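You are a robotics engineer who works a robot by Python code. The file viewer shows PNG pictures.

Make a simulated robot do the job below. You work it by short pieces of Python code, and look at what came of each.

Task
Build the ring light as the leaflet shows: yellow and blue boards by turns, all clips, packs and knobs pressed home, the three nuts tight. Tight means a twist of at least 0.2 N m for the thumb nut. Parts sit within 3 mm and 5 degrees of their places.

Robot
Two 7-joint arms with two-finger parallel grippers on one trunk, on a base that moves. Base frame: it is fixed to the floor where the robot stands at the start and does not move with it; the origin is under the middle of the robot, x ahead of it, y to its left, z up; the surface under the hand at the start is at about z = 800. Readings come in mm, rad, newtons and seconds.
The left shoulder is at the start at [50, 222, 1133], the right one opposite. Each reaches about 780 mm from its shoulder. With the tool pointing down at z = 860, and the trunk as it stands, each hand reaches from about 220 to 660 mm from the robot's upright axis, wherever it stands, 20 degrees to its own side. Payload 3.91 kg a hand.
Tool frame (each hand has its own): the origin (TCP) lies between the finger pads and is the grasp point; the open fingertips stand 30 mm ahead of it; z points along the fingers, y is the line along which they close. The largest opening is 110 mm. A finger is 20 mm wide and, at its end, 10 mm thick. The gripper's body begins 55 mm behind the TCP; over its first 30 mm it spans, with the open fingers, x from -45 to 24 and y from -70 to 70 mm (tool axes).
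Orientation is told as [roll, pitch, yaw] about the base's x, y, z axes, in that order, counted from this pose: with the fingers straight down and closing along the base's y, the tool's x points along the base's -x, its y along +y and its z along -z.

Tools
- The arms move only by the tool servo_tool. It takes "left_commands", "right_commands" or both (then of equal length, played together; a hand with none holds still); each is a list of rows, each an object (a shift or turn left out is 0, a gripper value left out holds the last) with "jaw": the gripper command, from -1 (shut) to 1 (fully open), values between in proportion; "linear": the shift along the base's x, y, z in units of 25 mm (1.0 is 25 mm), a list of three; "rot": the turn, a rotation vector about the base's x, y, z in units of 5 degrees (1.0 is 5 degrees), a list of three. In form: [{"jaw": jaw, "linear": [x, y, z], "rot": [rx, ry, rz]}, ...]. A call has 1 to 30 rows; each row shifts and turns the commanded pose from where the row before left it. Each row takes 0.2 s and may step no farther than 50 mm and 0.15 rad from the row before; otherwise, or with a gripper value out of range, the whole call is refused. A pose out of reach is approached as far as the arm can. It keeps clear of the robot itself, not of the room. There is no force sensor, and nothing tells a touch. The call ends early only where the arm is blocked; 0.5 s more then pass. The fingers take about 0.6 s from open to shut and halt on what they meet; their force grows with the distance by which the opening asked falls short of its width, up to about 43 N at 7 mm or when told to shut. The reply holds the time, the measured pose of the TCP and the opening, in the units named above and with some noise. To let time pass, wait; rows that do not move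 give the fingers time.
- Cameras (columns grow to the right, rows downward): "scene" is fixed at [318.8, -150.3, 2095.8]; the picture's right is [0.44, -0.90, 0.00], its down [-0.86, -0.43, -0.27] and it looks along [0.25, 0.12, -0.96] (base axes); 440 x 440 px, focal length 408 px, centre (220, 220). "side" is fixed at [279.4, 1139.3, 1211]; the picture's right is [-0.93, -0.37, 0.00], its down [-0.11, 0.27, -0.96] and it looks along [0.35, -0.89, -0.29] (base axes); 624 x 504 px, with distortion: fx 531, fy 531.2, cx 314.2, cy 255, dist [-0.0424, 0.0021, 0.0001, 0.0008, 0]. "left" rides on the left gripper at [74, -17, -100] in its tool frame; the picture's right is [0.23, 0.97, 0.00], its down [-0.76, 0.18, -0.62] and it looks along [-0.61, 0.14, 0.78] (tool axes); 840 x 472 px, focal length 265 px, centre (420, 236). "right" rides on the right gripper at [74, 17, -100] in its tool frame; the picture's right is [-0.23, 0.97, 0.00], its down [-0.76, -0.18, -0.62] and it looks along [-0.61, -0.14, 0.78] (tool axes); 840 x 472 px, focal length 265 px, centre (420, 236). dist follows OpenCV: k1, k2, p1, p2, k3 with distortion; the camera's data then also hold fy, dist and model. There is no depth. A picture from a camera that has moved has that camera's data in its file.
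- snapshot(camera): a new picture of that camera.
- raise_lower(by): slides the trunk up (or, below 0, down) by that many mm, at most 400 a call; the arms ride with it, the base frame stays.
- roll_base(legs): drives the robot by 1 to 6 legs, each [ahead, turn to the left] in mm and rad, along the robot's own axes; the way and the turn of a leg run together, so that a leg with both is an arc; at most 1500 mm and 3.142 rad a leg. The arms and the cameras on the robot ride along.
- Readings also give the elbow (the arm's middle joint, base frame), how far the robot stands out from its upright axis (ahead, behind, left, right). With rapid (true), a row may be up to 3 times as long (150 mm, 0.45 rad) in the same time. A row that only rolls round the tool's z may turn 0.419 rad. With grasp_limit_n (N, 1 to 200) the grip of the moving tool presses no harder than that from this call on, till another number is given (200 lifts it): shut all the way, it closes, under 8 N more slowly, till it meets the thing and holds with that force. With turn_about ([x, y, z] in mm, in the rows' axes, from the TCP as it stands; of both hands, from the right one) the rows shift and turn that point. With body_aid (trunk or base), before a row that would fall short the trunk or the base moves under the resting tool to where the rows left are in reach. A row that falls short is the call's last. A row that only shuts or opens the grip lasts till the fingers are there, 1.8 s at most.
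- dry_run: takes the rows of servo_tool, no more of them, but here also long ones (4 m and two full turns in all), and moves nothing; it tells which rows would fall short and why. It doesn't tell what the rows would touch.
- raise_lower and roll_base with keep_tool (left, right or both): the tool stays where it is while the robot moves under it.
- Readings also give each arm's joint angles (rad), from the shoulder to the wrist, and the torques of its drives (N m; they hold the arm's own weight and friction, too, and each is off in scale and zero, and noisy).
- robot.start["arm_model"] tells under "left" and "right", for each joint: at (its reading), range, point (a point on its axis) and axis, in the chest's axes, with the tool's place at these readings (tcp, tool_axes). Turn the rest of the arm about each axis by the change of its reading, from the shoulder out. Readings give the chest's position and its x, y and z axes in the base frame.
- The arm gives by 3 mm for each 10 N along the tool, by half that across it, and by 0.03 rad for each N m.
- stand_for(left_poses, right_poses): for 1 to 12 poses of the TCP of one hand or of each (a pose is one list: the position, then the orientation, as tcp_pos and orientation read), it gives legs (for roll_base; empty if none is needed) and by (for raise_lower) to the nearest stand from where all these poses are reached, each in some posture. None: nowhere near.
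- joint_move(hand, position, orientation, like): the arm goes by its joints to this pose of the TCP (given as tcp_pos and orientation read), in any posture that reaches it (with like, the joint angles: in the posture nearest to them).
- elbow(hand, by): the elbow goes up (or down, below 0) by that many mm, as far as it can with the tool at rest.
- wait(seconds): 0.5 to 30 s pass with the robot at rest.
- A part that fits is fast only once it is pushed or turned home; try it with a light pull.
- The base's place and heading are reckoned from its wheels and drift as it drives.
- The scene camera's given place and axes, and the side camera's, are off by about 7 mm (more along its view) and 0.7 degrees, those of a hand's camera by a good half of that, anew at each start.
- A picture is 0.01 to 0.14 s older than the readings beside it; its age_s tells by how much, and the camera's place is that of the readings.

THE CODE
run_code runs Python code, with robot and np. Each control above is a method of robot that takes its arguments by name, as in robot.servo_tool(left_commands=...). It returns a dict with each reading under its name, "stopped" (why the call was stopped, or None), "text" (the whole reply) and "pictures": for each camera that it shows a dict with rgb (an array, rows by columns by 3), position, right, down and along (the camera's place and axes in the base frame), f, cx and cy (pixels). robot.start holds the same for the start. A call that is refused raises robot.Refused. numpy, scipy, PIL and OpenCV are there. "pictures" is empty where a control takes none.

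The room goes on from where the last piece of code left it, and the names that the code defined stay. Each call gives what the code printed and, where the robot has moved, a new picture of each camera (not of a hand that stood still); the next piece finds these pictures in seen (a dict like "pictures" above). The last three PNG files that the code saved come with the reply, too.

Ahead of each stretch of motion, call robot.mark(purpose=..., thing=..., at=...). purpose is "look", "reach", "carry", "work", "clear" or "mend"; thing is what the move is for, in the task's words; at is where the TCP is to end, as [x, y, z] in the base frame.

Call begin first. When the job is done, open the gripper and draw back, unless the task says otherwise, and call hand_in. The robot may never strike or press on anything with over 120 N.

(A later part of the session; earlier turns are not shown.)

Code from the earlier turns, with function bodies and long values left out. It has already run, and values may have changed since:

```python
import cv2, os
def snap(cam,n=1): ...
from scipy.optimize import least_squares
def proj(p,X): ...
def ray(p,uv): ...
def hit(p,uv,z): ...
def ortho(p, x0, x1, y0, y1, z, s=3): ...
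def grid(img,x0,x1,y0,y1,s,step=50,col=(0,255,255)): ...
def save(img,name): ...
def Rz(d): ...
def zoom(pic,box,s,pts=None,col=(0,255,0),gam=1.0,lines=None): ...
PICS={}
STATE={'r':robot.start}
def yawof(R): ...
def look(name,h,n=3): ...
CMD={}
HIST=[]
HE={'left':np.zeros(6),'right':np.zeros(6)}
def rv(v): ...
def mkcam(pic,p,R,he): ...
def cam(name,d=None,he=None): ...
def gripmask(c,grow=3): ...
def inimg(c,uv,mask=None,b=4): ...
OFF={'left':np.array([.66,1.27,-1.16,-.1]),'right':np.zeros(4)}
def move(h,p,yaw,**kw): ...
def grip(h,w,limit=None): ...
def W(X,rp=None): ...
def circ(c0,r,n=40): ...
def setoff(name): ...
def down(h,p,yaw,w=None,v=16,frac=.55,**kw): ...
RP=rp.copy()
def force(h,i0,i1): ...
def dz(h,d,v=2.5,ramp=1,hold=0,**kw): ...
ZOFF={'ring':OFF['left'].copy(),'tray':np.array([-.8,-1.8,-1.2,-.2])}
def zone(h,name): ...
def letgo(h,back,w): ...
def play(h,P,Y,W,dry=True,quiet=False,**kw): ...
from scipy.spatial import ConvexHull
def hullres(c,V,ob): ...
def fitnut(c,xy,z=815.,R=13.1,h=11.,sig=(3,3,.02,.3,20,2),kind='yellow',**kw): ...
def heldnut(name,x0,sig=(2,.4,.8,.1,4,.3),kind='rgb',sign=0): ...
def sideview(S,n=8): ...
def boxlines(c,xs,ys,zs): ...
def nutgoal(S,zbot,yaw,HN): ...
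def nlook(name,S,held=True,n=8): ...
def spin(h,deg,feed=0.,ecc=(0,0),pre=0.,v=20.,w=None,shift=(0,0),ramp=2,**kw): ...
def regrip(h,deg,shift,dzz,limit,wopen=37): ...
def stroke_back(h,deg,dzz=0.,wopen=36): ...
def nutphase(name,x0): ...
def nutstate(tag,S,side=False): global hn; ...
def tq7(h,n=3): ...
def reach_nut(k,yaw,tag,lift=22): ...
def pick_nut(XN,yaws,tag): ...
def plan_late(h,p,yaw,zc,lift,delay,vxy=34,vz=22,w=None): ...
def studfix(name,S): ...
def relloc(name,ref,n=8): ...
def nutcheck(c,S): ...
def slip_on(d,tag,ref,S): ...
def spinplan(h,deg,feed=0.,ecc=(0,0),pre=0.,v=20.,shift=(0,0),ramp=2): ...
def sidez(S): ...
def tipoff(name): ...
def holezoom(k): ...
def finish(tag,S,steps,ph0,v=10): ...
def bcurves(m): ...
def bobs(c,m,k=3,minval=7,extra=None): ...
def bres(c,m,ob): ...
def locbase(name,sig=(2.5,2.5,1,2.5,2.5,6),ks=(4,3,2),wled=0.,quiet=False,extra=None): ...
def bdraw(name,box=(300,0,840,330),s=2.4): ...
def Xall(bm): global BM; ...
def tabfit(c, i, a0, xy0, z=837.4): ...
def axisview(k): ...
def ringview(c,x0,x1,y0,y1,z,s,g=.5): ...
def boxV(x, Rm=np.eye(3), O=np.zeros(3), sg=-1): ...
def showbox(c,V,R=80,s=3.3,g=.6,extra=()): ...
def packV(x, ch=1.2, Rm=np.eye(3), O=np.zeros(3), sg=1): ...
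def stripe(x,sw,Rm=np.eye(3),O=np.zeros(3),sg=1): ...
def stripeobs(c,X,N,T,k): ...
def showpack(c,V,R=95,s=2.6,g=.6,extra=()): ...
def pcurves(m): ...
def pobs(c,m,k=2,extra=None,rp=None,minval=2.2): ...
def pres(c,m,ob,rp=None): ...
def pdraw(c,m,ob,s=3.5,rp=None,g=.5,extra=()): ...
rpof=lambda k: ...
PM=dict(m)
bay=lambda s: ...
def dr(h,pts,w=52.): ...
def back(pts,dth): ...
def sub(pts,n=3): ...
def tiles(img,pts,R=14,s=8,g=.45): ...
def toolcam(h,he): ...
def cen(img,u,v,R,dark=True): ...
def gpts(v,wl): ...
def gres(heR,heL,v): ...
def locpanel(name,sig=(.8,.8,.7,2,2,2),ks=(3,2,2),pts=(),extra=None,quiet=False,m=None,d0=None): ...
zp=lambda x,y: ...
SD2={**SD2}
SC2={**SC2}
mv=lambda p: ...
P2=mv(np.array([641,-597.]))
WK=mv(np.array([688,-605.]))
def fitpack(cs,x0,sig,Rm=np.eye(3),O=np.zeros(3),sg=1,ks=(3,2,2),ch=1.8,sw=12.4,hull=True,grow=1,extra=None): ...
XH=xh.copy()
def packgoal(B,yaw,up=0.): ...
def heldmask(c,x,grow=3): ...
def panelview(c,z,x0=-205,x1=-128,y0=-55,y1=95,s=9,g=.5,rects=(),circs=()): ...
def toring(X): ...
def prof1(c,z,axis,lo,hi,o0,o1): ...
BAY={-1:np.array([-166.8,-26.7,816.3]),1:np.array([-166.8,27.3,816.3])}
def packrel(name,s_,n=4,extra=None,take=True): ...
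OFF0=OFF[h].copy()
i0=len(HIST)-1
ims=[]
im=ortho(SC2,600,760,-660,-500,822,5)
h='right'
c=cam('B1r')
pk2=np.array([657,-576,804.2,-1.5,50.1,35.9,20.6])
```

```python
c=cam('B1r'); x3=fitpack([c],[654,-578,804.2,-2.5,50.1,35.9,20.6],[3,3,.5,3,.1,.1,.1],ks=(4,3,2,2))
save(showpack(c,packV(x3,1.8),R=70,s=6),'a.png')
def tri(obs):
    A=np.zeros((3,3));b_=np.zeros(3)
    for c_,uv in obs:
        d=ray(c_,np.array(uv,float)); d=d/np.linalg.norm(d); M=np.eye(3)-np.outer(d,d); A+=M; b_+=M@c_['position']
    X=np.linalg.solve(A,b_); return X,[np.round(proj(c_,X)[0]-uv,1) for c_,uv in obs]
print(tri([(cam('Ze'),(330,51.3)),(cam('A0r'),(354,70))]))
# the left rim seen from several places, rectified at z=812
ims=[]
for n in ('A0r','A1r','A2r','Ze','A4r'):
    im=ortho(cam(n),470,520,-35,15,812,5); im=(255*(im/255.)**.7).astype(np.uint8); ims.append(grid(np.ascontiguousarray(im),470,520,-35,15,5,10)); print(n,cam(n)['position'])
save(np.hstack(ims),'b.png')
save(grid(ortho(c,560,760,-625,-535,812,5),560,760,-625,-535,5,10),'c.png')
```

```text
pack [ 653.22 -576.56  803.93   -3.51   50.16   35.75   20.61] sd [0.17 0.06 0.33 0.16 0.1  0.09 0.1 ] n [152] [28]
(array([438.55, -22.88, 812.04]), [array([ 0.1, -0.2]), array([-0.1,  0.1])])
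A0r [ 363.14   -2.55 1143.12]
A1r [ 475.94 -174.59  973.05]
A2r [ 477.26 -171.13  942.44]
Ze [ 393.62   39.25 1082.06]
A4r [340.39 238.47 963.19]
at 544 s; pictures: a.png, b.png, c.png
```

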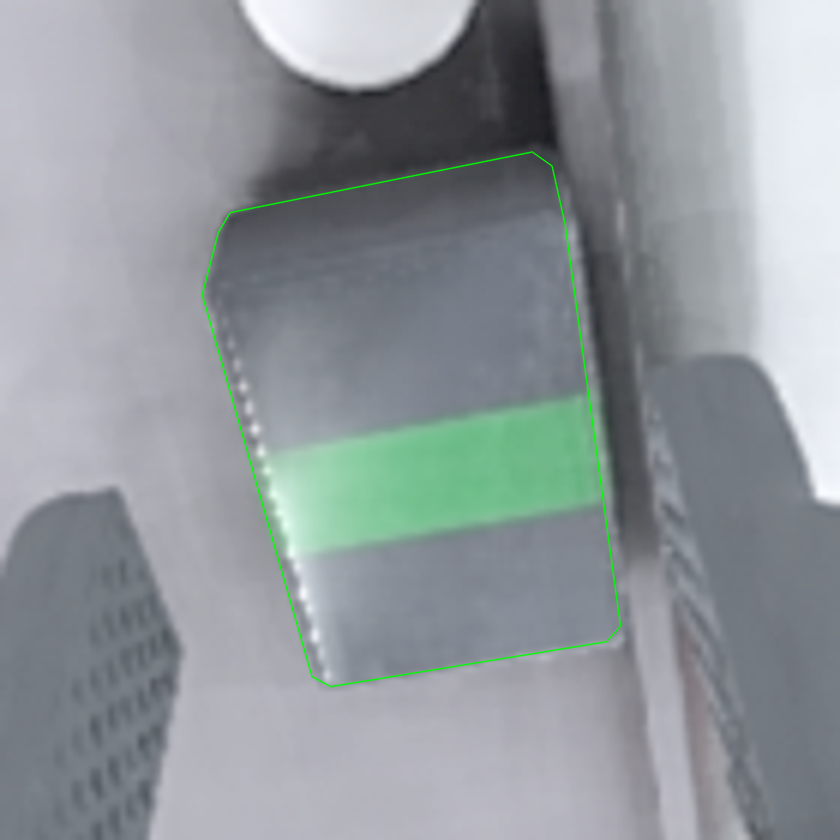

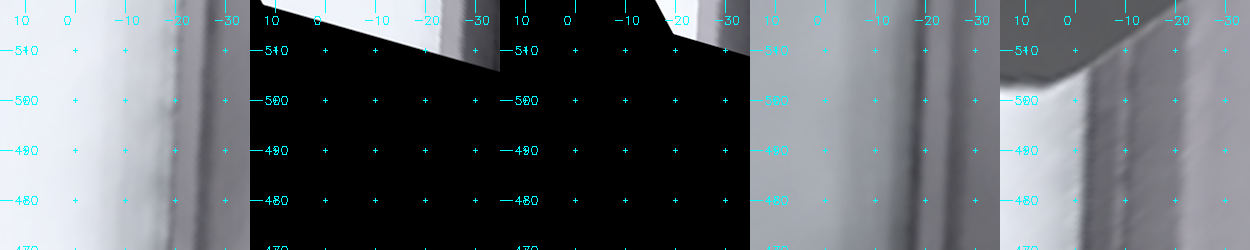

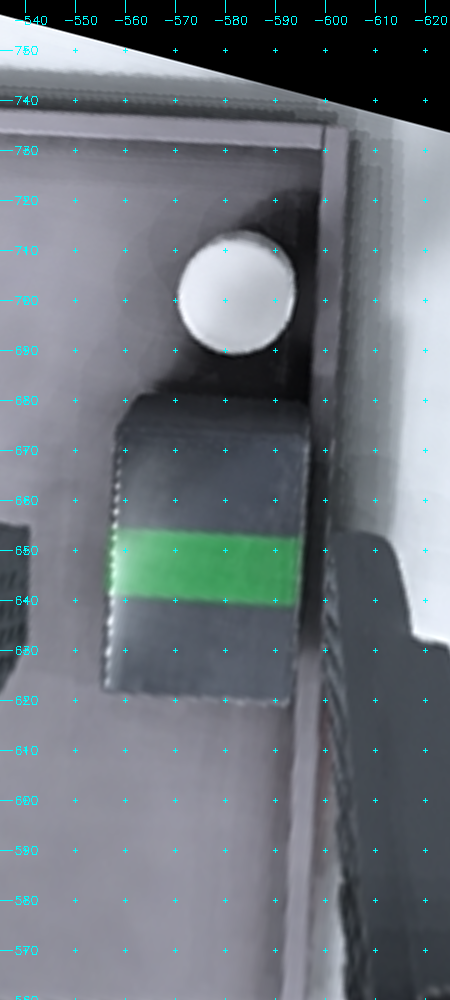

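```python
down(h,[x3[0],x3[1]+.2,844.2],x3[3]-180,v=11)
look('B2r',h,4); c=cam('B2r'); x4=fitpack([c],x3,[3,3,.5,3,.1,.1,.1]); print('tcp',c['tcp'],yawof(c['R']))
assert abs(c['tcp'][1]-x4[1])<2.2
grip(h,0,limit=200)
look('B3r',h,4); c=cam('B3r')
zt=np.mean([cam('B2r')['tcp'][2],c['tcp'][2],HIST[-1]['p'][2],HIST[-2]['p'][2]])-804.0; print('bottom in tool z',zt)
xh=fitpack([c],[0,0,zt,0,50.1,35.9,20.6],[3,.4,.5,.6,.1,.1,.1],Rm=c['R'],O=c['tcp'],sg=-1)
save(showpack(c,packV(xh,1.8,c['R'],c['tcp'],-1),R=85,s=5),'a.png')
```

```text
right t=545.3 n=4 cmd [ 652.25 -577.21  846.5 ] -183.6 err [ 0.25  1.51 -2.4 ] mrad [ 1. -3.  0.] w 48.0 q [ 1.4   2.29 -2.04  1.07 -1.16  1.12 -0.21] elb z 1153.5
B2r cam rel [  74.14   17.79 -101.  ] rot dev mrad [ 0.16 -0.12 -0.28]
pack [ 653.75 -576.17  804.31   -3.31   50.17   37.35   20.62] sd [0.19 0.08 0.33 0.17 0.09 0.15 0.1 ] n [159] [26]
tcp [ 652.53 -576.02  844.5 ] 176.4790676321155
right t=546.3 n=1 cmd [ 652.25 -577.21  846.5 ] -183.6 err [ 1.85  2.01 -2.5 ] mrad [ 1. -3.  0.] w 35.1 q [ 1.4   2.29 -2.04  1.08 -1.16  1.11 -0.21] elb z 1153.5
B3r cam rel [  74.18   18.39 -101.4 ] rot dev mrad [ 0.33  0.18 -0.72]
bottom in tool z 40.289273846857895
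pack [ 0.7  -0.46 40.   -0.17 50.29 35.7  20.62] sd [0.18 0.09 0.3  0.18 0.12 0.12 0.1 ] n [103] [26]
at 546 s; pictures: scene, right, side, a.png
```

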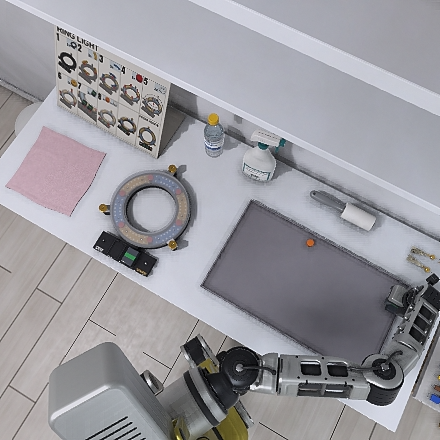

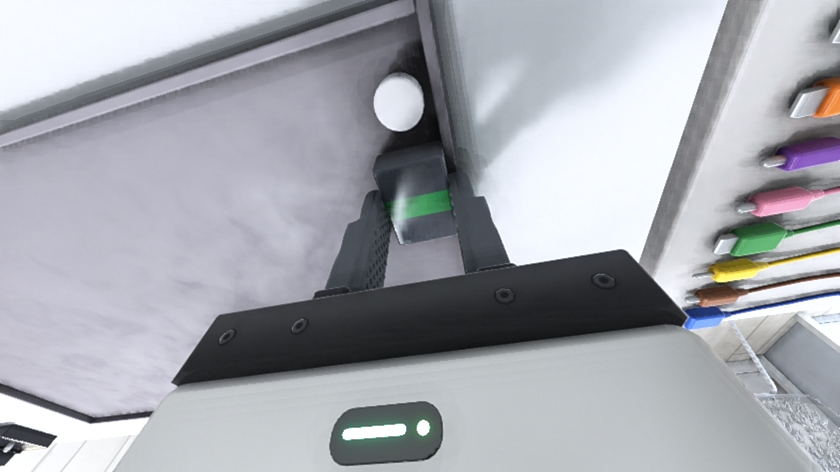

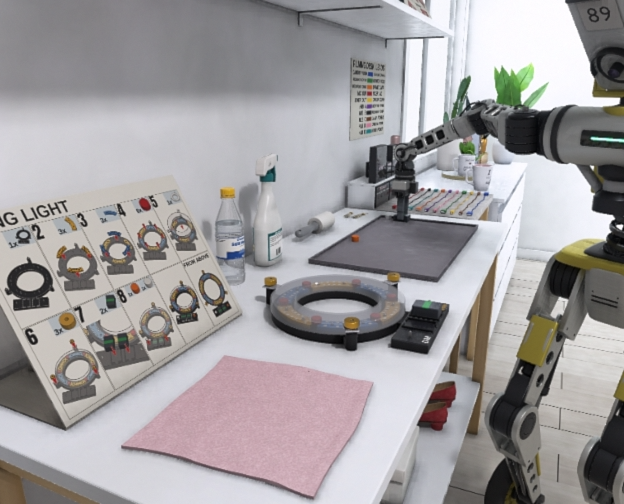

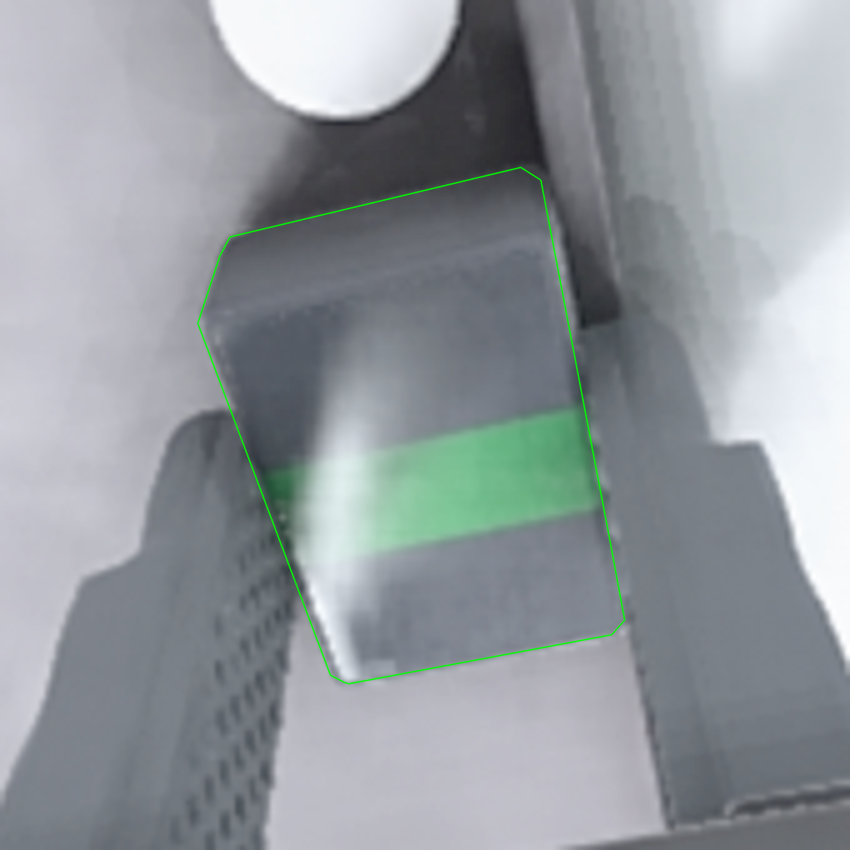

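```python
XH1=XH.copy(); XH=np.array([xh[0],.15,40.1,0,50.1,35.9,20.6]); ZOFF['cornerR']=np.array([.9,1.3,-2.3,0.])
zone(h,'panelR'); yw=RP[2]-180
g=packgoal(W(BAY[1]),yw); robot.mark(purpose='carry',thing='battery pack',at=[float(v) for v in g])
move(h,g+[0,0,8],yw,zc=901,lift=22,drop=22,vxy=44)
PK1=np.array([*W([-166.9,-26.5,816.5]),RP[2],50.1,35.9,20.6])
def boxmask(c,V,grow=3):
    m=np.zeros(c['rgb'].shape[:2],np.uint8); cv2.fillConvexPoly(m,cv2.convexHull(np.round(proj(c,V)-.5).astype(np.int32)),1); return cv2.dilate(m,np.ones((2*grow+1,2*grow+1),np.uint8))>0
ringmask=lambda c: boxmask(c,W(np.vstack([circ([0,0,z],131) for z in (800,837.5)]))[lambda X: None] if False else np.array([p for p in W(np.vstack([circ([0,0,z],131) for z in (800,837.5)])) if (p-c['position'])@c['along']>25]),3)
ex=lambda c: boxmask(c,packV(PK1,.5))|ringmask(c)
e,dy=packrel('B4r',1,n=5,extra=ex)
save(pdraw(cam('B4r'),PM,PICS['B4r']['pob'],3.5),'a.png')
save(panelview(cam('B4r'),819.3,rects=[(*BAY[s_][:2],25.05,17.95,(0,255,0)) for s_ in (-1,1)],g=.8),'b.png')
```

```text
right t=552.2 n=27 cmd [410.08 269.5  865.54] -180.7 err [ 1.32  0.5  -2.24] mrad [-2. -5. -4.] w 35.1 q [ 1.22  0.3  -1.23  1.18 -1.98  1.66  1.89] elb z 1039.0
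B4r cam rel [  73.89   17.19 -100.2 ] rot dev mrad [ 0.83 -2.91 -2.18]
B4r d [-1.13  0.93 -0.12  2.25 -0.49  4.58] sd [0.19 0.31 0.18] n 73 rms 0.64 pts []
B4r pack - seat [-1.47 -1.55  6.91] yaw -0.11 tilt mrad [ 1. -4.] OFF [ 0.08  1.34 -2.23  0.09] stripe shift px 0.08
at 552 s; pictures: scene, right, side, a.png, b.png
```

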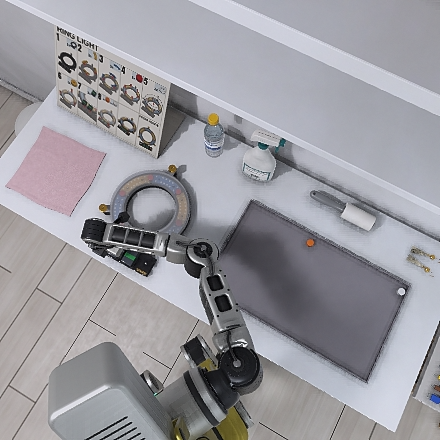

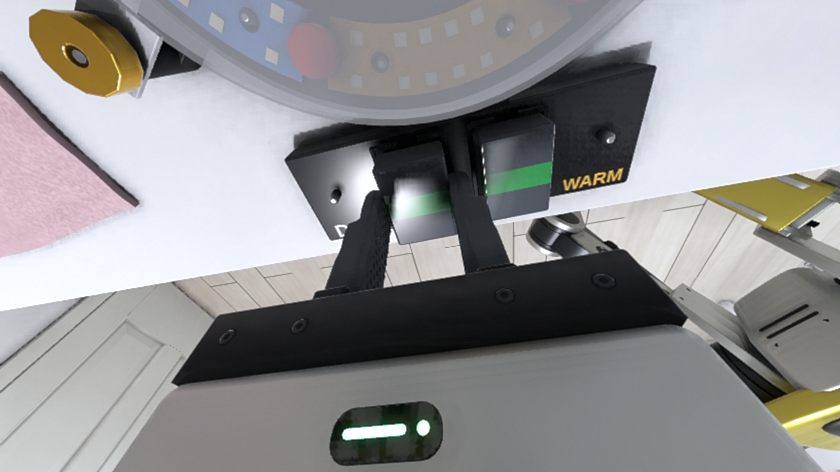

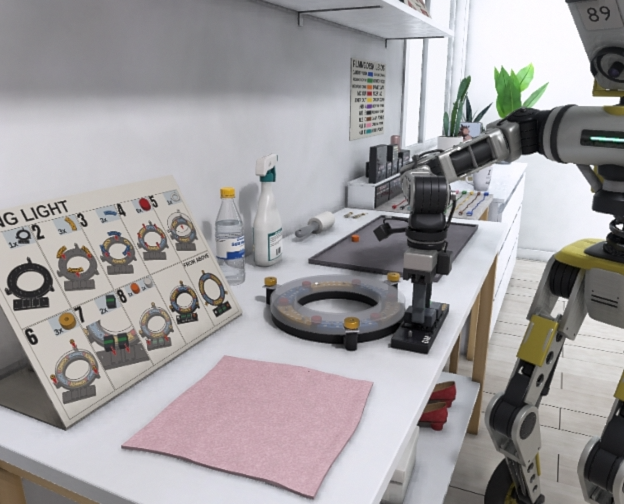

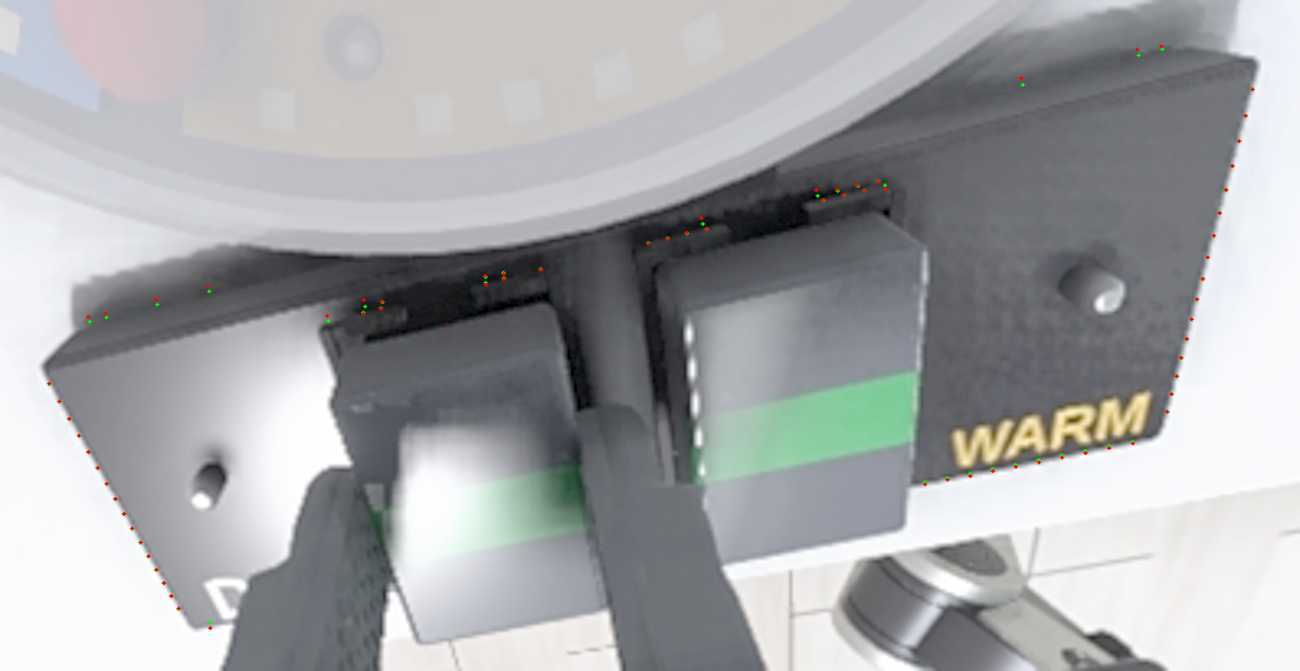

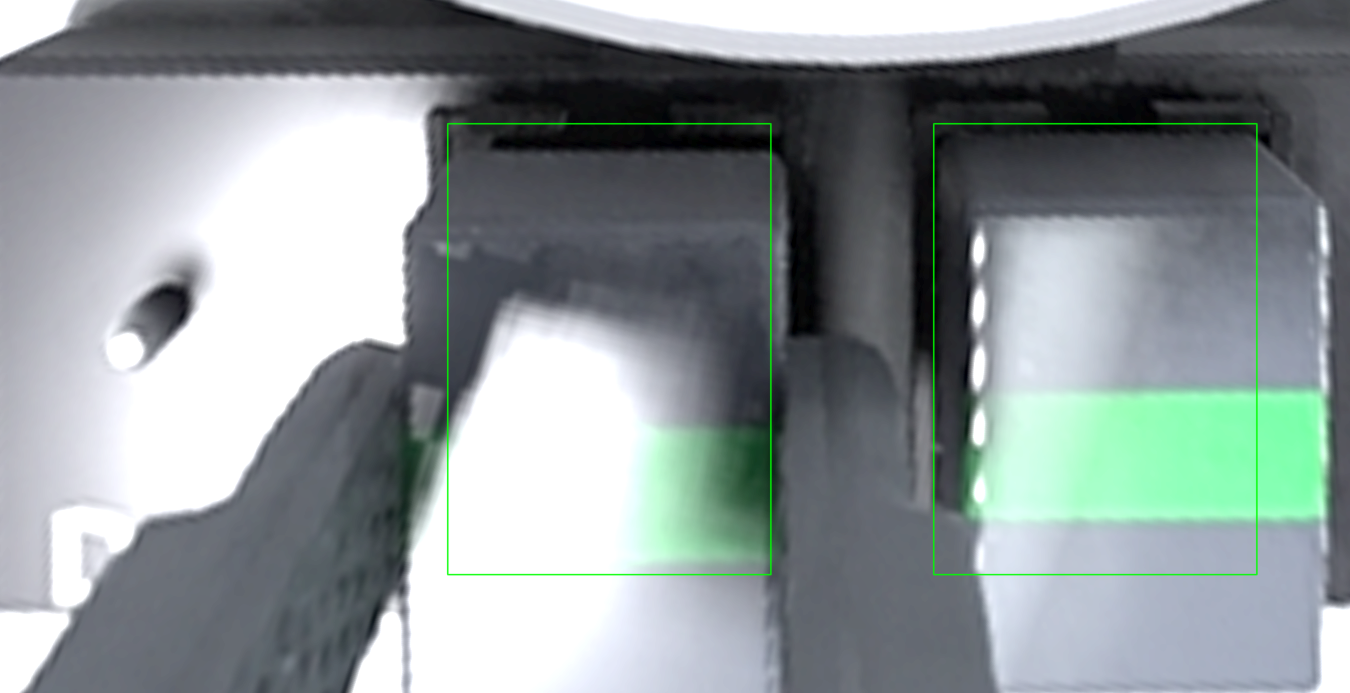

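```python
def chk1(name):
    c=cam(name); x=fitpack([c],PK1,[3,3,.05,2,.02,.02,.02],extra=lambda p,N: inimg(c,p,heldmask(c,XH),3)); q=toring(x[:3]); print('pack 1 in ring',q,'angle',x[3]-RP[2]); return q,x
q,x_=chk1('B4r')
save(showpack(cam('B4r'),packV(x_,1.8),R=70,s=6),'a.png')
```

```text
pack [410.35 217.91 816.52  -0.5   50.1   35.91  20.6 ] sd [0.05 0.06 0.05 0.2  0.02 0.02 0.02] n [126] [27]
pack 1 in ring [-168.46  -27.05  816.52] angle 0.020482781893614577
at 552 s; pictures: a.png
```

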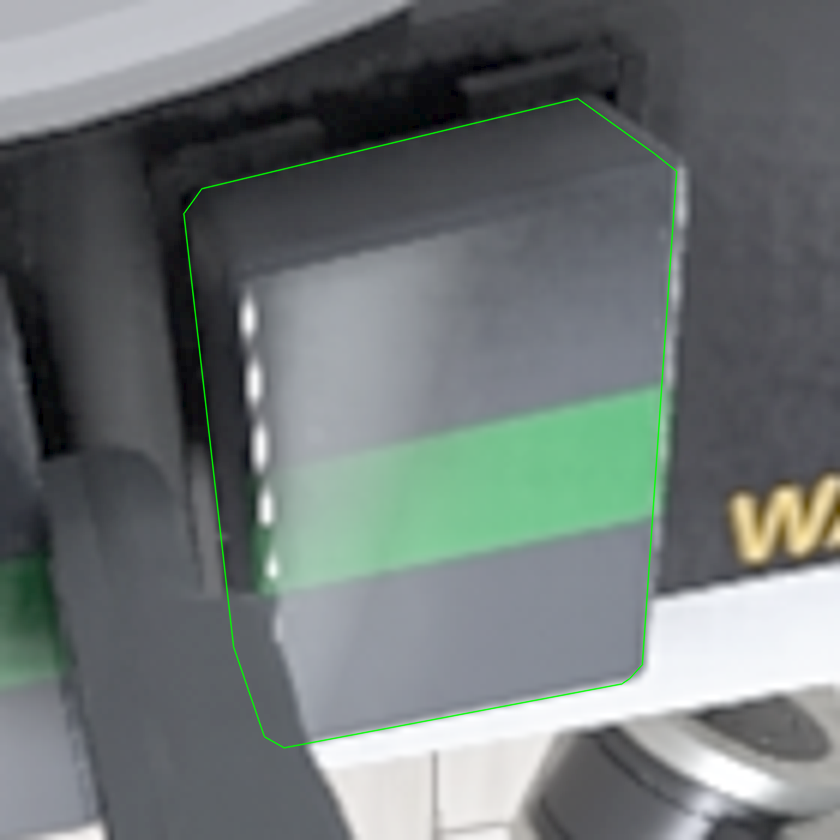

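```python
gl=packgoal(W(BAY[1]+[-.7,0,0]),yw)
down(h,gl+[0,0,4.6],yw,v=2.5,frac=.8,dry=False)
e,dy=packrel('B5r',1,n=5,extra=ex); q,x_=chk1('B5r')
save(panelview(cam('B5r'),819.3,rects=[(*BAY[s_][:2],25.05,17.95,(0,255,0)) for s_ in (-1,1)],g=.6),'b.png')
```

```text
right t=552.7 n=2 cmd [411.02 271.06 863.23] -180.6 err [ 1.38  0.04 -0.53] mrad [-4. -5. -6.] w 35.1 q [ 1.22  0.29 -1.23  1.16 -1.98  1.65  1.88] elb z 1038.4
B5r cam rel [ 74.6   17.77 -99.66] rot dev mrad [ 1.66 -1.82 -1.44]
B5r d [-1.5   0.94  0.05  2.16 -0.61  3.43] sd [0.19 0.31 0.18] n 64 rms 0.58 pts []
B5r pack - seat [-0.53 -0.7   6.25] yaw -0.19 tilt mrad [-1. -5.] OFF [ 0.06  0.68 -0.59 -0.1 ] stripe shift px 0.08
pack [410.34 218.06 816.52  -0.7   50.1   35.91  20.6 ] sd [0.05 0.06 0.05 0.19 0.02 0.02 0.02] n [127] [28]
pack 1 in ring [-168.48  -26.9   816.52] angle -0.17979734786162194
at 553 s; pictures: scene, side, b.png
```

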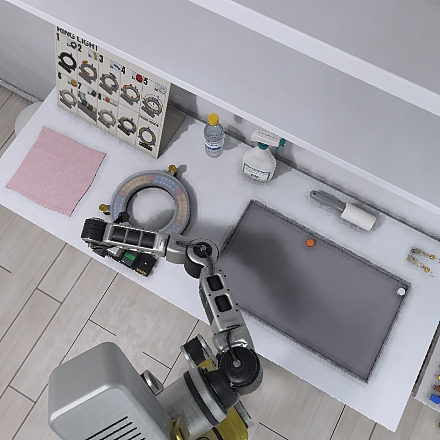

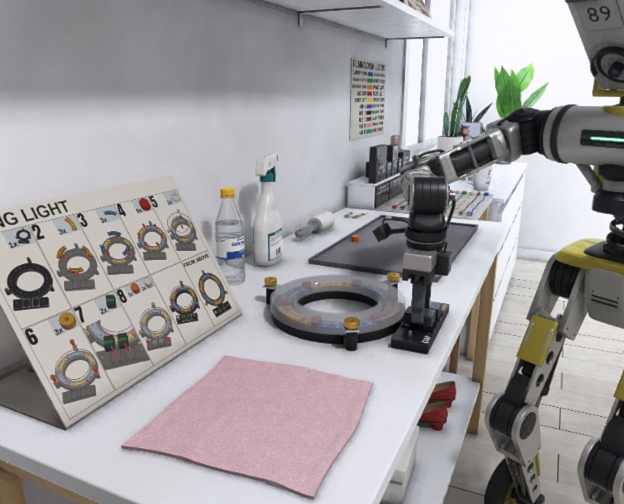

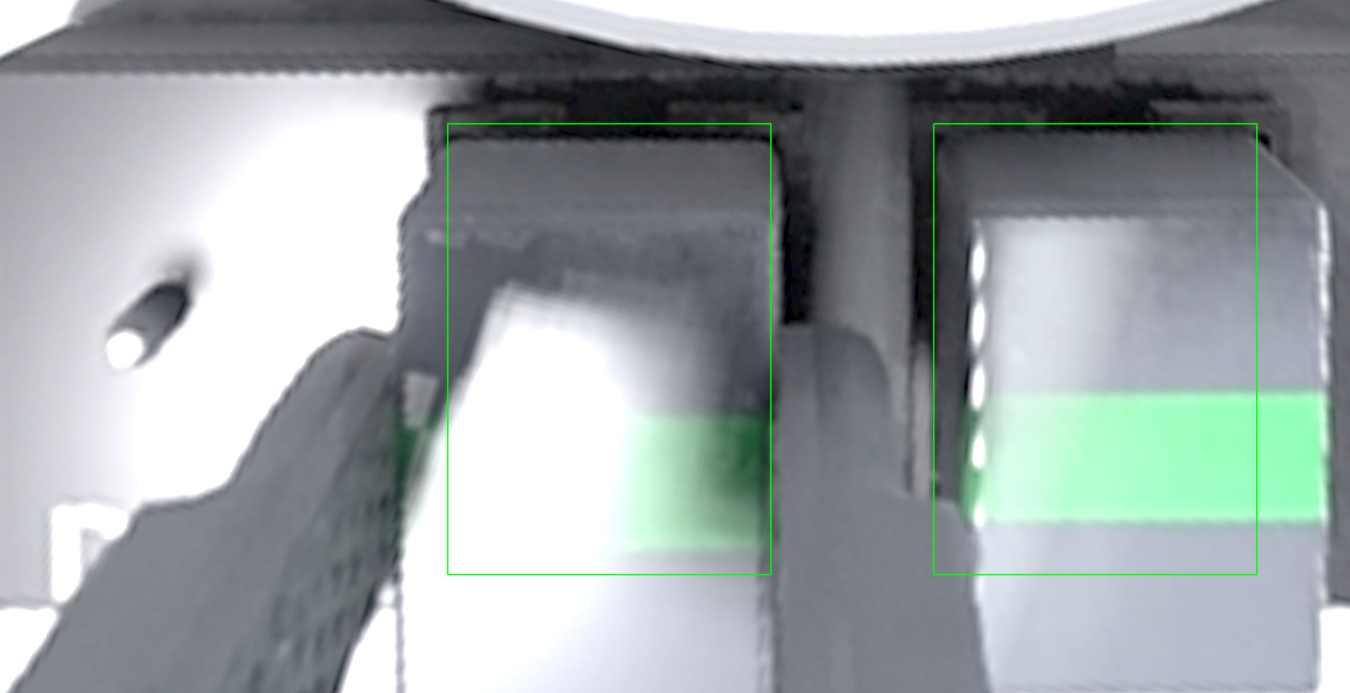

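```python
gl=packgoal(W(BAY[1]+[-.7,-.3,0]),yw); robot.mark(purpose='work',thing='battery pack',at=[float(v) for v in gl])
OFF[h][2]=-1.2; OFF0=OFF[h].copy(); i0=len(HIST)-1
down(h,gl+[0,0,-2.2],yw,v=2.5,frac=.3,dry=False)
e,dy=packrel('B6r',1,extra=ex); print('give',OFF[h][2]-OFF0[2],'F',force(h,i0,-1))
save(panelview(cam('B6r'),819.3,rects=[(*BAY[s_][:2],25.05,17.95,(0,255,0)) for s_ in (-1,1)],g=.6),'b.png')
```

```text
right t=554.0 n=6 cmd [411.04 271.42 855.4 ] -180.4 err [2.96 0.38 4.9 ] mrad [ 1. -4. -1.] w 35.1 q [ 1.22  0.29 -1.23  1.16 -1.98  1.64  1.87] elb z 1035.6
B6r cam rel [  71.86   17.39 -101.53] rot dev mrad [ 0.18  1.82 -0.38]
B6r d [-1.81  0.71 -1.22  2.45 -0.86  2.87] sd [0.17 0.31 0.18] n 69 rms 0.60 pts []
B6r pack - seat [-0.21  0.1   3.26] yaw 0.20 tilt mrad [ 4. -6.] OFF [0.33 0.94 4.26 0.1 ] stripe shift px 0.09
give 5.4580082847769065 F [ -0.13   3.73 -12.95   0.02   0.12  -0.  ]
at 554 s; pictures: scene, side, b.png
```

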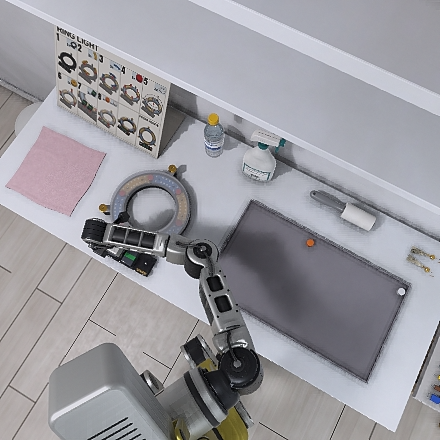

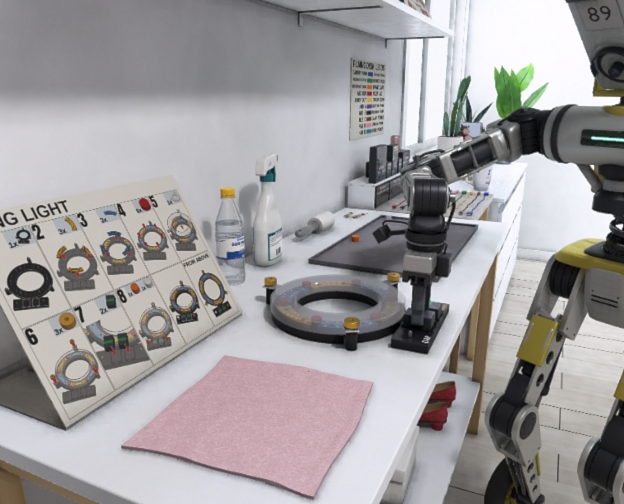

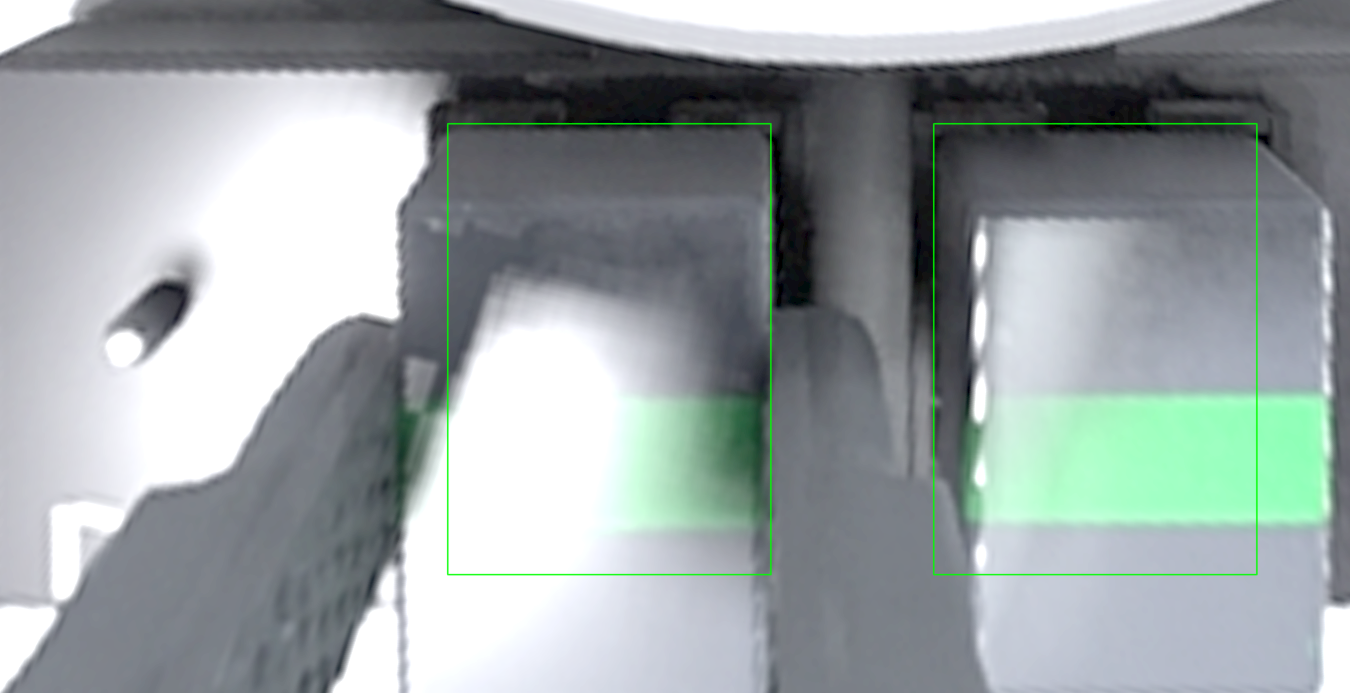

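```python
robot.mark(purpose='mend',thing='battery pack',at=[float(v) for v in gl+[-.7,0,0]])
p0=CMD[h]['p'].copy()
P=p0+np.array([[0,0,2.4],[-.2,0,4.6],[-.9,0,5.2],[-1.3,0,5.0],[-1.3,0,3.6],[-1.3,0,1.8],[-1.3,0,.3]])
play(h,P,np.full(len(P),CMD[h]['yaw']),np.zeros(len(P)),dry=False)
e,dy=packrel('B7r',1,extra=ex); print('give',OFF[h][2]-OFF0[2],'F',force(h,i0,-1))
save(panelview(cam('B7r'),819.3,rects=[(*BAY[s_][:2],25.05,17.95,(0,255,0)) for s_ in (-1,1)],g=.6),'b.png')
```

```text
right t=555.6 n=7 cmd [409.74 271.42 855.7 ] -180.4 err [2.56 1.78 3.5 ] mrad [ 1. -4. -1.] w 35.1 q [ 1.22  0.29 -1.23  1.16 -1.98  1.64  1.87] elb z 1035.6
B7r cam rel [  73.27   18.17 -101.63] rot dev mrad [-0.6  -0.37 -1.82]
B7r d [-1.8   0.27 -0.22  2.06 -0.5   3.25] sd [0.18 0.3  0.18] n 67 rms 0.65 pts []
B7r pack - seat [-1.45  0.67  3.23] yaw 0.26 tilt mrad [ 3. -4.] OFF [0.45 1.55 3.93 0.16] stripe shift px 0.05
give 5.128896604011357 F [ -0.6    2.52 -11.51   0.01   0.11   0.02]
at 556 s; pictures: scene, side, b.png
```

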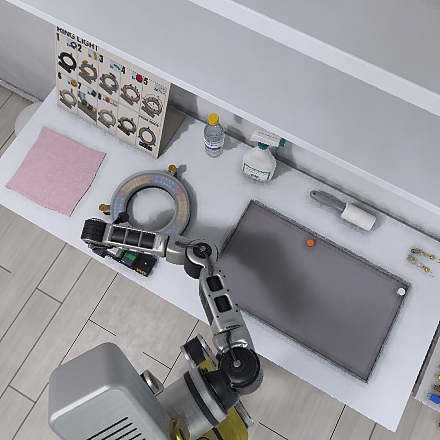

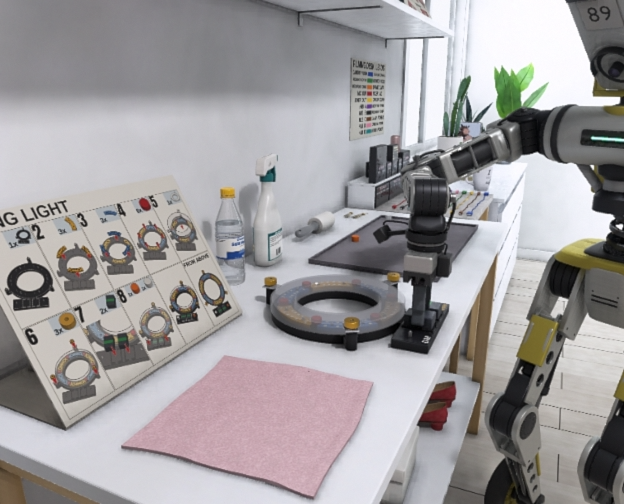

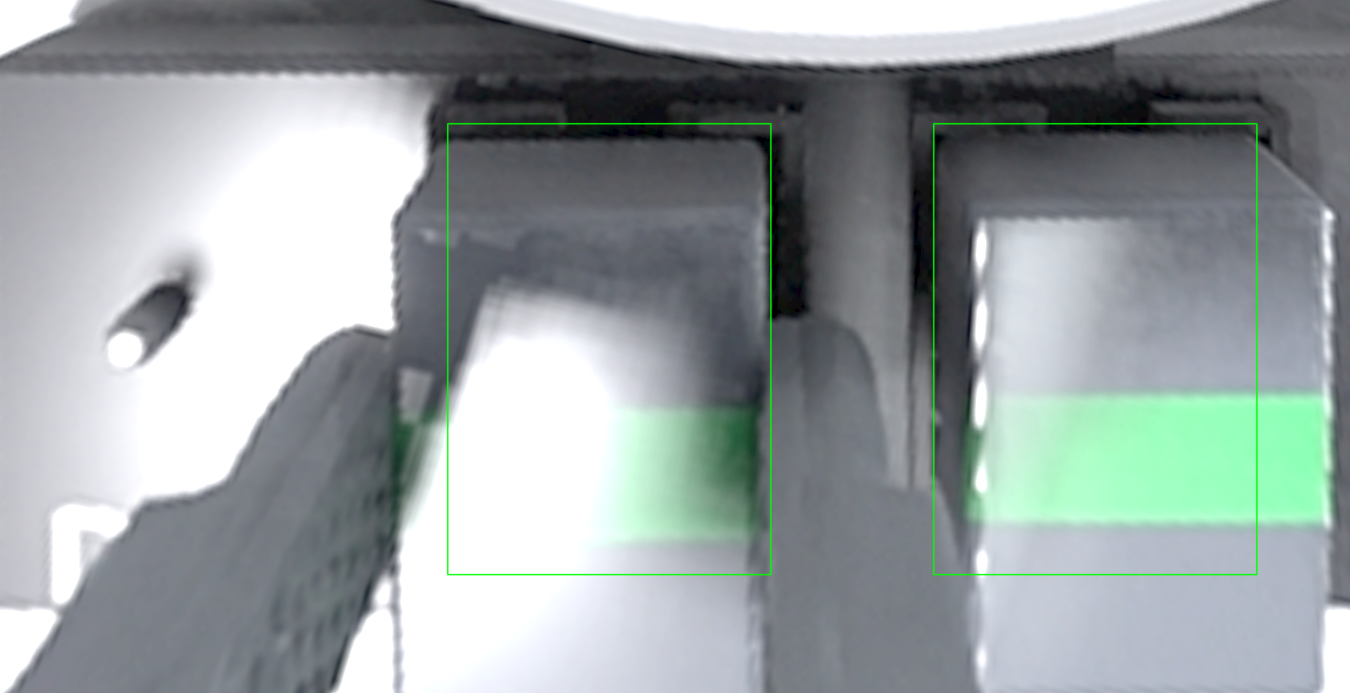

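```python
def relpose(n0,n1,extra):
    c0=cam(n0); g0=cv2.cvtColor(c0['rgb'],cv2.COLOR_RGB2GRAY); g1=cv2.cvtColor(PICS[n1]['rgb'],cv2.COLOR_RGB2GRAY)
    g0=(255*(g0/255.)**.7).astype(np.uint8); g1=(255*(g1/255.)**.7).astype(np.uint8)
    mask=~(gripmask(c0,10)|extra); p=cv2.goodFeaturesToTrack(g0,400,.004,6,mask=mask.astype(np.uint8)); p=p[:,0]
    X=[];ok=[]
    for u in p+.5:
        q=hit(c0,u,800.3); r_=toring(hit(c0,u,816.3)); ed=toring(q)[0]
        if -198<r_[0]<-134 and abs(r_[1])<100 and abs(r_[1])>52: X.append(hit(c0,u,816.3)); ok.append(1)
        elif 90<np.hypot(*toring(hit(c0,u,824))[:2])<120: X.append(hit(c0,u,824)); ok.append(2)
        elif q[0]<335: 
            d=ray(c0,u); d/=np.linalg.norm(d); f=hit(c0,u,0) if d[2]<-.3 else c0['position']+d*2500
            X.append(f); ok.append(3 if (u[0]<520 or (585<u[0]<690 and u[1]<255)) else 0)
        else: X.append(q); ok.append(0)
    X=np.array(X); ok=np.array(ok); p=p[ok>0]; X=X[ok>0]; kind=ok[ok>0]
    c1=cam(n1); p1=(proj(c1,X)-.5).astype(np.float32)
    p1,st,_=cv2.calcOpticalFlowPyrLK(g0,g1,p.astype(np.float32),p1,winSize=(15,15),maxLevel=1,flags=cv2.OPTFLOW_USE_INITIAL_FLOW); st=st[:,0]>0
    mk=lambda d: mkcam(PICS[n1],c0['tcp']+d[:3],rv(d[3:])@c0['R'],HE[c0['hand']])
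    s=least_squares(lambda d:((proj(mk(d),X[st])-p1[st]-.5)/.15).ravel(),np.r_[c1['tcp']-c0['tcp'],0,0,0],loss='cauchy')
    print(n0,'->',n1,'shift',s.x[:3],'turn mrad',s.x[3:],'n',np.bincount(kind[st]),'med',np.median(np.abs(s.fun))*.15); return mk(s.x)
c=cam('B5r'); exm=heldmask(c,XH,8)|boxmask(c,packV(PK1,.5),6)
for n in ('B4r','B6r','B7r'): relpose('B5r',n,exm)
for k in (-4,-3,-2,-1): print(HIST[k]['cmd'],HIST[k]['tq'],HIST[k]['q'])
ims=[zoom(cam(n),(360,130,500,200),9,gam=.4) for n in ('B6r','B7r')]; save(np.vstack(ims),'a.png')
SD2['rgb']=snap('side',10)['rgb']; u=proj(SD2,W(BAY[1]))[0]; save(zoom(SD2,(u[0]-35,u[1]-35,u[0]+35,u[1]+25),14,gam=.45),'b.png')
```

```text
B5r -> B4r shift [-1.07 -0.73  0.67] turn mrad [ 0.45 -2.23  0.79] n [ 0 50 14 15] med 0.4012856822564004
B5r -> B6r shift [ 0.11  0.68 -3.04] turn mrad [ 4.07 -2.09  8.54] n [ 0 51 14 14] med 0.1604287727694782
B5r -> B7r shift [-0.92  1.26 -3.02] turn mrad [ 3.64 -1.65  8.59] n [ 0 51 12 14] med 0.16131621902637505
[410.08 269.5  865.54] [20.91, -0.42, 3.65, 2.14, -0.23, 0.28, 0.18] [1.218, 0.297, -1.225, 1.178, -1.976, 1.655, 1.887]
[411.02 271.06 863.23] [21.04, -1.2, 3.51, 1.83, -0.27, 0.17, 0.13] [1.218, 0.293, -1.225, 1.164, -1.977, 1.649, 1.878]
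[411.04 271.42 855.4 ] [13.99, -1.44, 1.66, 0.32, -0.35, -0.55, 0.12] [1.215, 0.291, -1.229, 1.161, -1.981, 1.641, 1.869]
[409.74 271.42 855.7 ] [14.34, -1.6, 1.84, 0.63, -0.21, -0.35, 0.1] [1.215, 0.29, -1.23, 1.161, -1.981, 1.641, 1.871]
at 556 s; pictures: a.png, b.png
```

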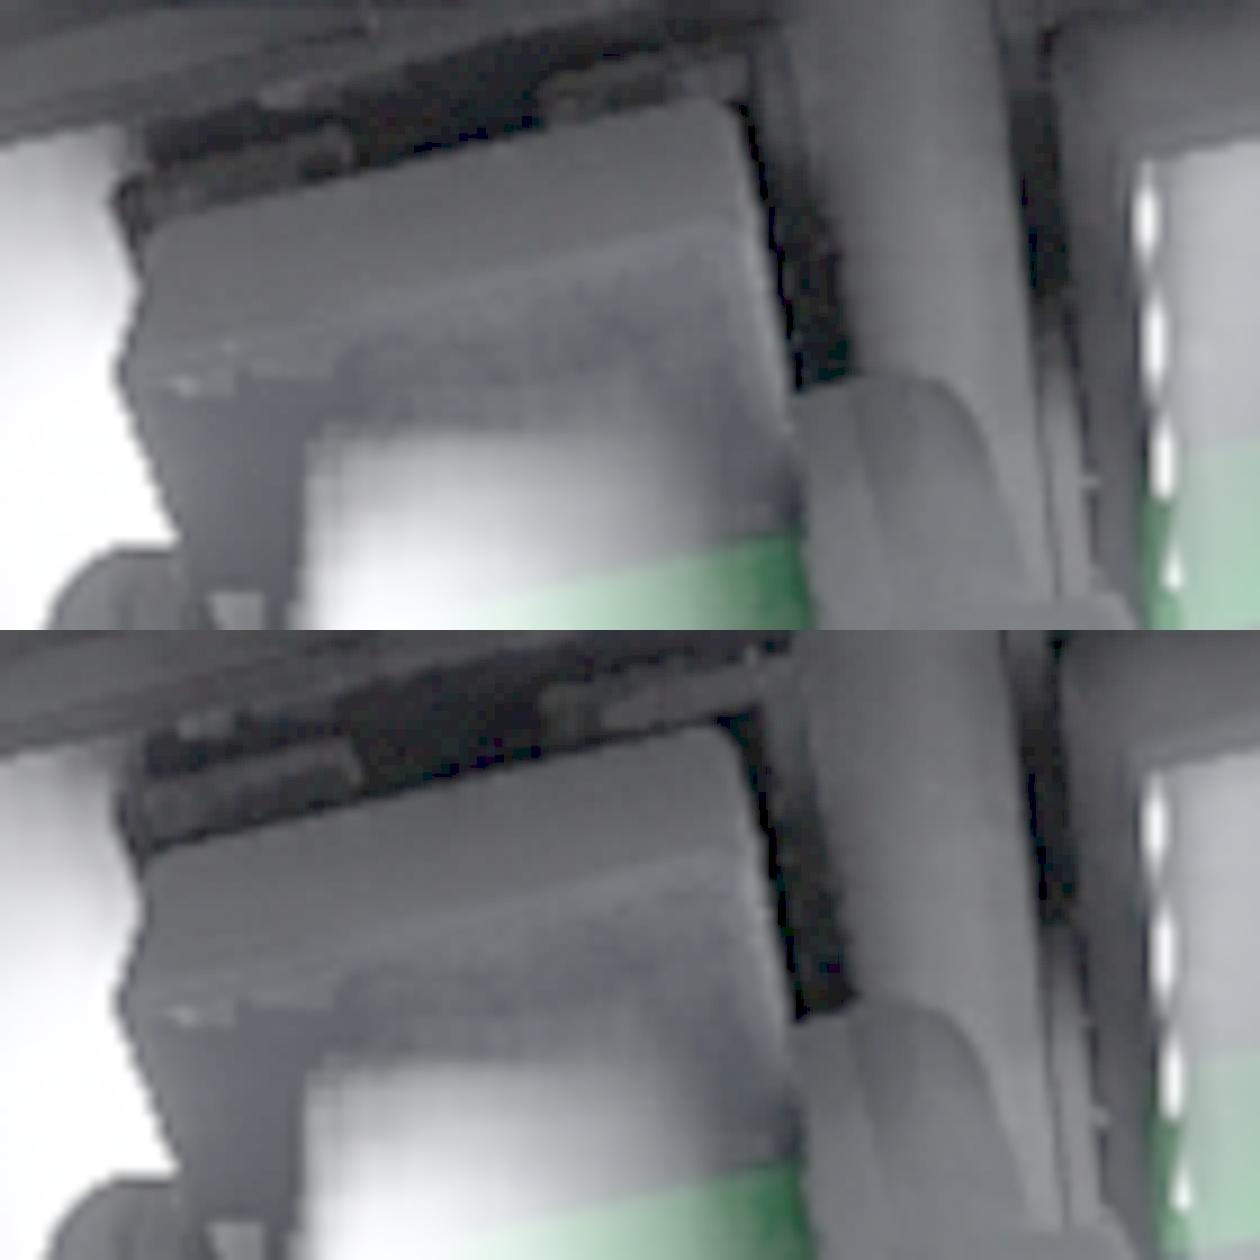

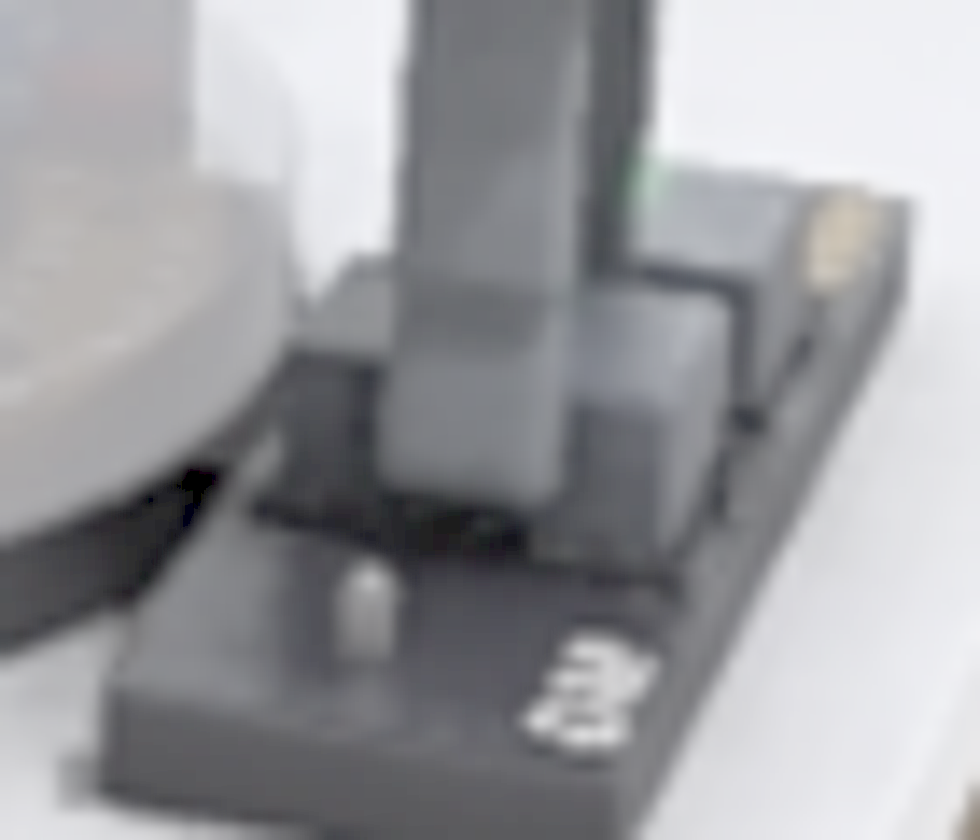

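```python
p0=CMD[h]['p'].copy()
P=p0+np.array([[0,0,2.3],[0,-.3,4.0],[.1,-.9,4.2],[.15,-1.3,4.0],[.15,-1.35,3.2],[.15,-1.3,1.8],[.15,-1.2,.3]])
play(h,P,np.full(len(P),CMD[h]['yaw']-.15),np.zeros(len(P)),dry=False)
e,dy=packrel('B8r',1,extra=ex); print('give',OFF[h][2]-OFF0[2],'F',force(h,i0,-1)); relpose('B5r','B8r',exm)
save(np.vstack([zoom(cam(n),(360,130,500,200),9,gam=.4) for n in ('B7r','B8r')]),'a.png')
```

```text
right t=557.3 n=7 cmd [409.89 270.22 856.  ] -180.6 err [ 0.61 -0.12  2.5 ] mrad [ 5. -4. -3.] w 35.1 q [ 1.21  0.29 -1.23  1.17 -1.98  1.64  1.88] elb z 1037.1
B8r cam rel [  74.02   16.27 -101.19] rot dev mrad [ 1.26 -1.35  0.08]
B8r d [-0.93  1.42  0.52  2.17 -1.    5.9 ] sd [0.18 0.31 0.18] n 75 rms 0.77 pts []
B8r pack - seat [-2.08 -0.27  3.12] yaw 0.13 tilt mrad [ 8. -4.] OFF [-0.34  1.61  3.52  0.18] stripe shift px 0.01
give 4.71848590705049 F [-0.74  0.22 -8.85  0.08  0.17 -0.06]
B5r -> B8r shift [-1.66  0.04 -3.04] turn mrad [10.23 -0.55  9.81] n [ 0 51 11 14] med 0.2908486745457708
at 557 s; pictures: scene, side, a.png
```

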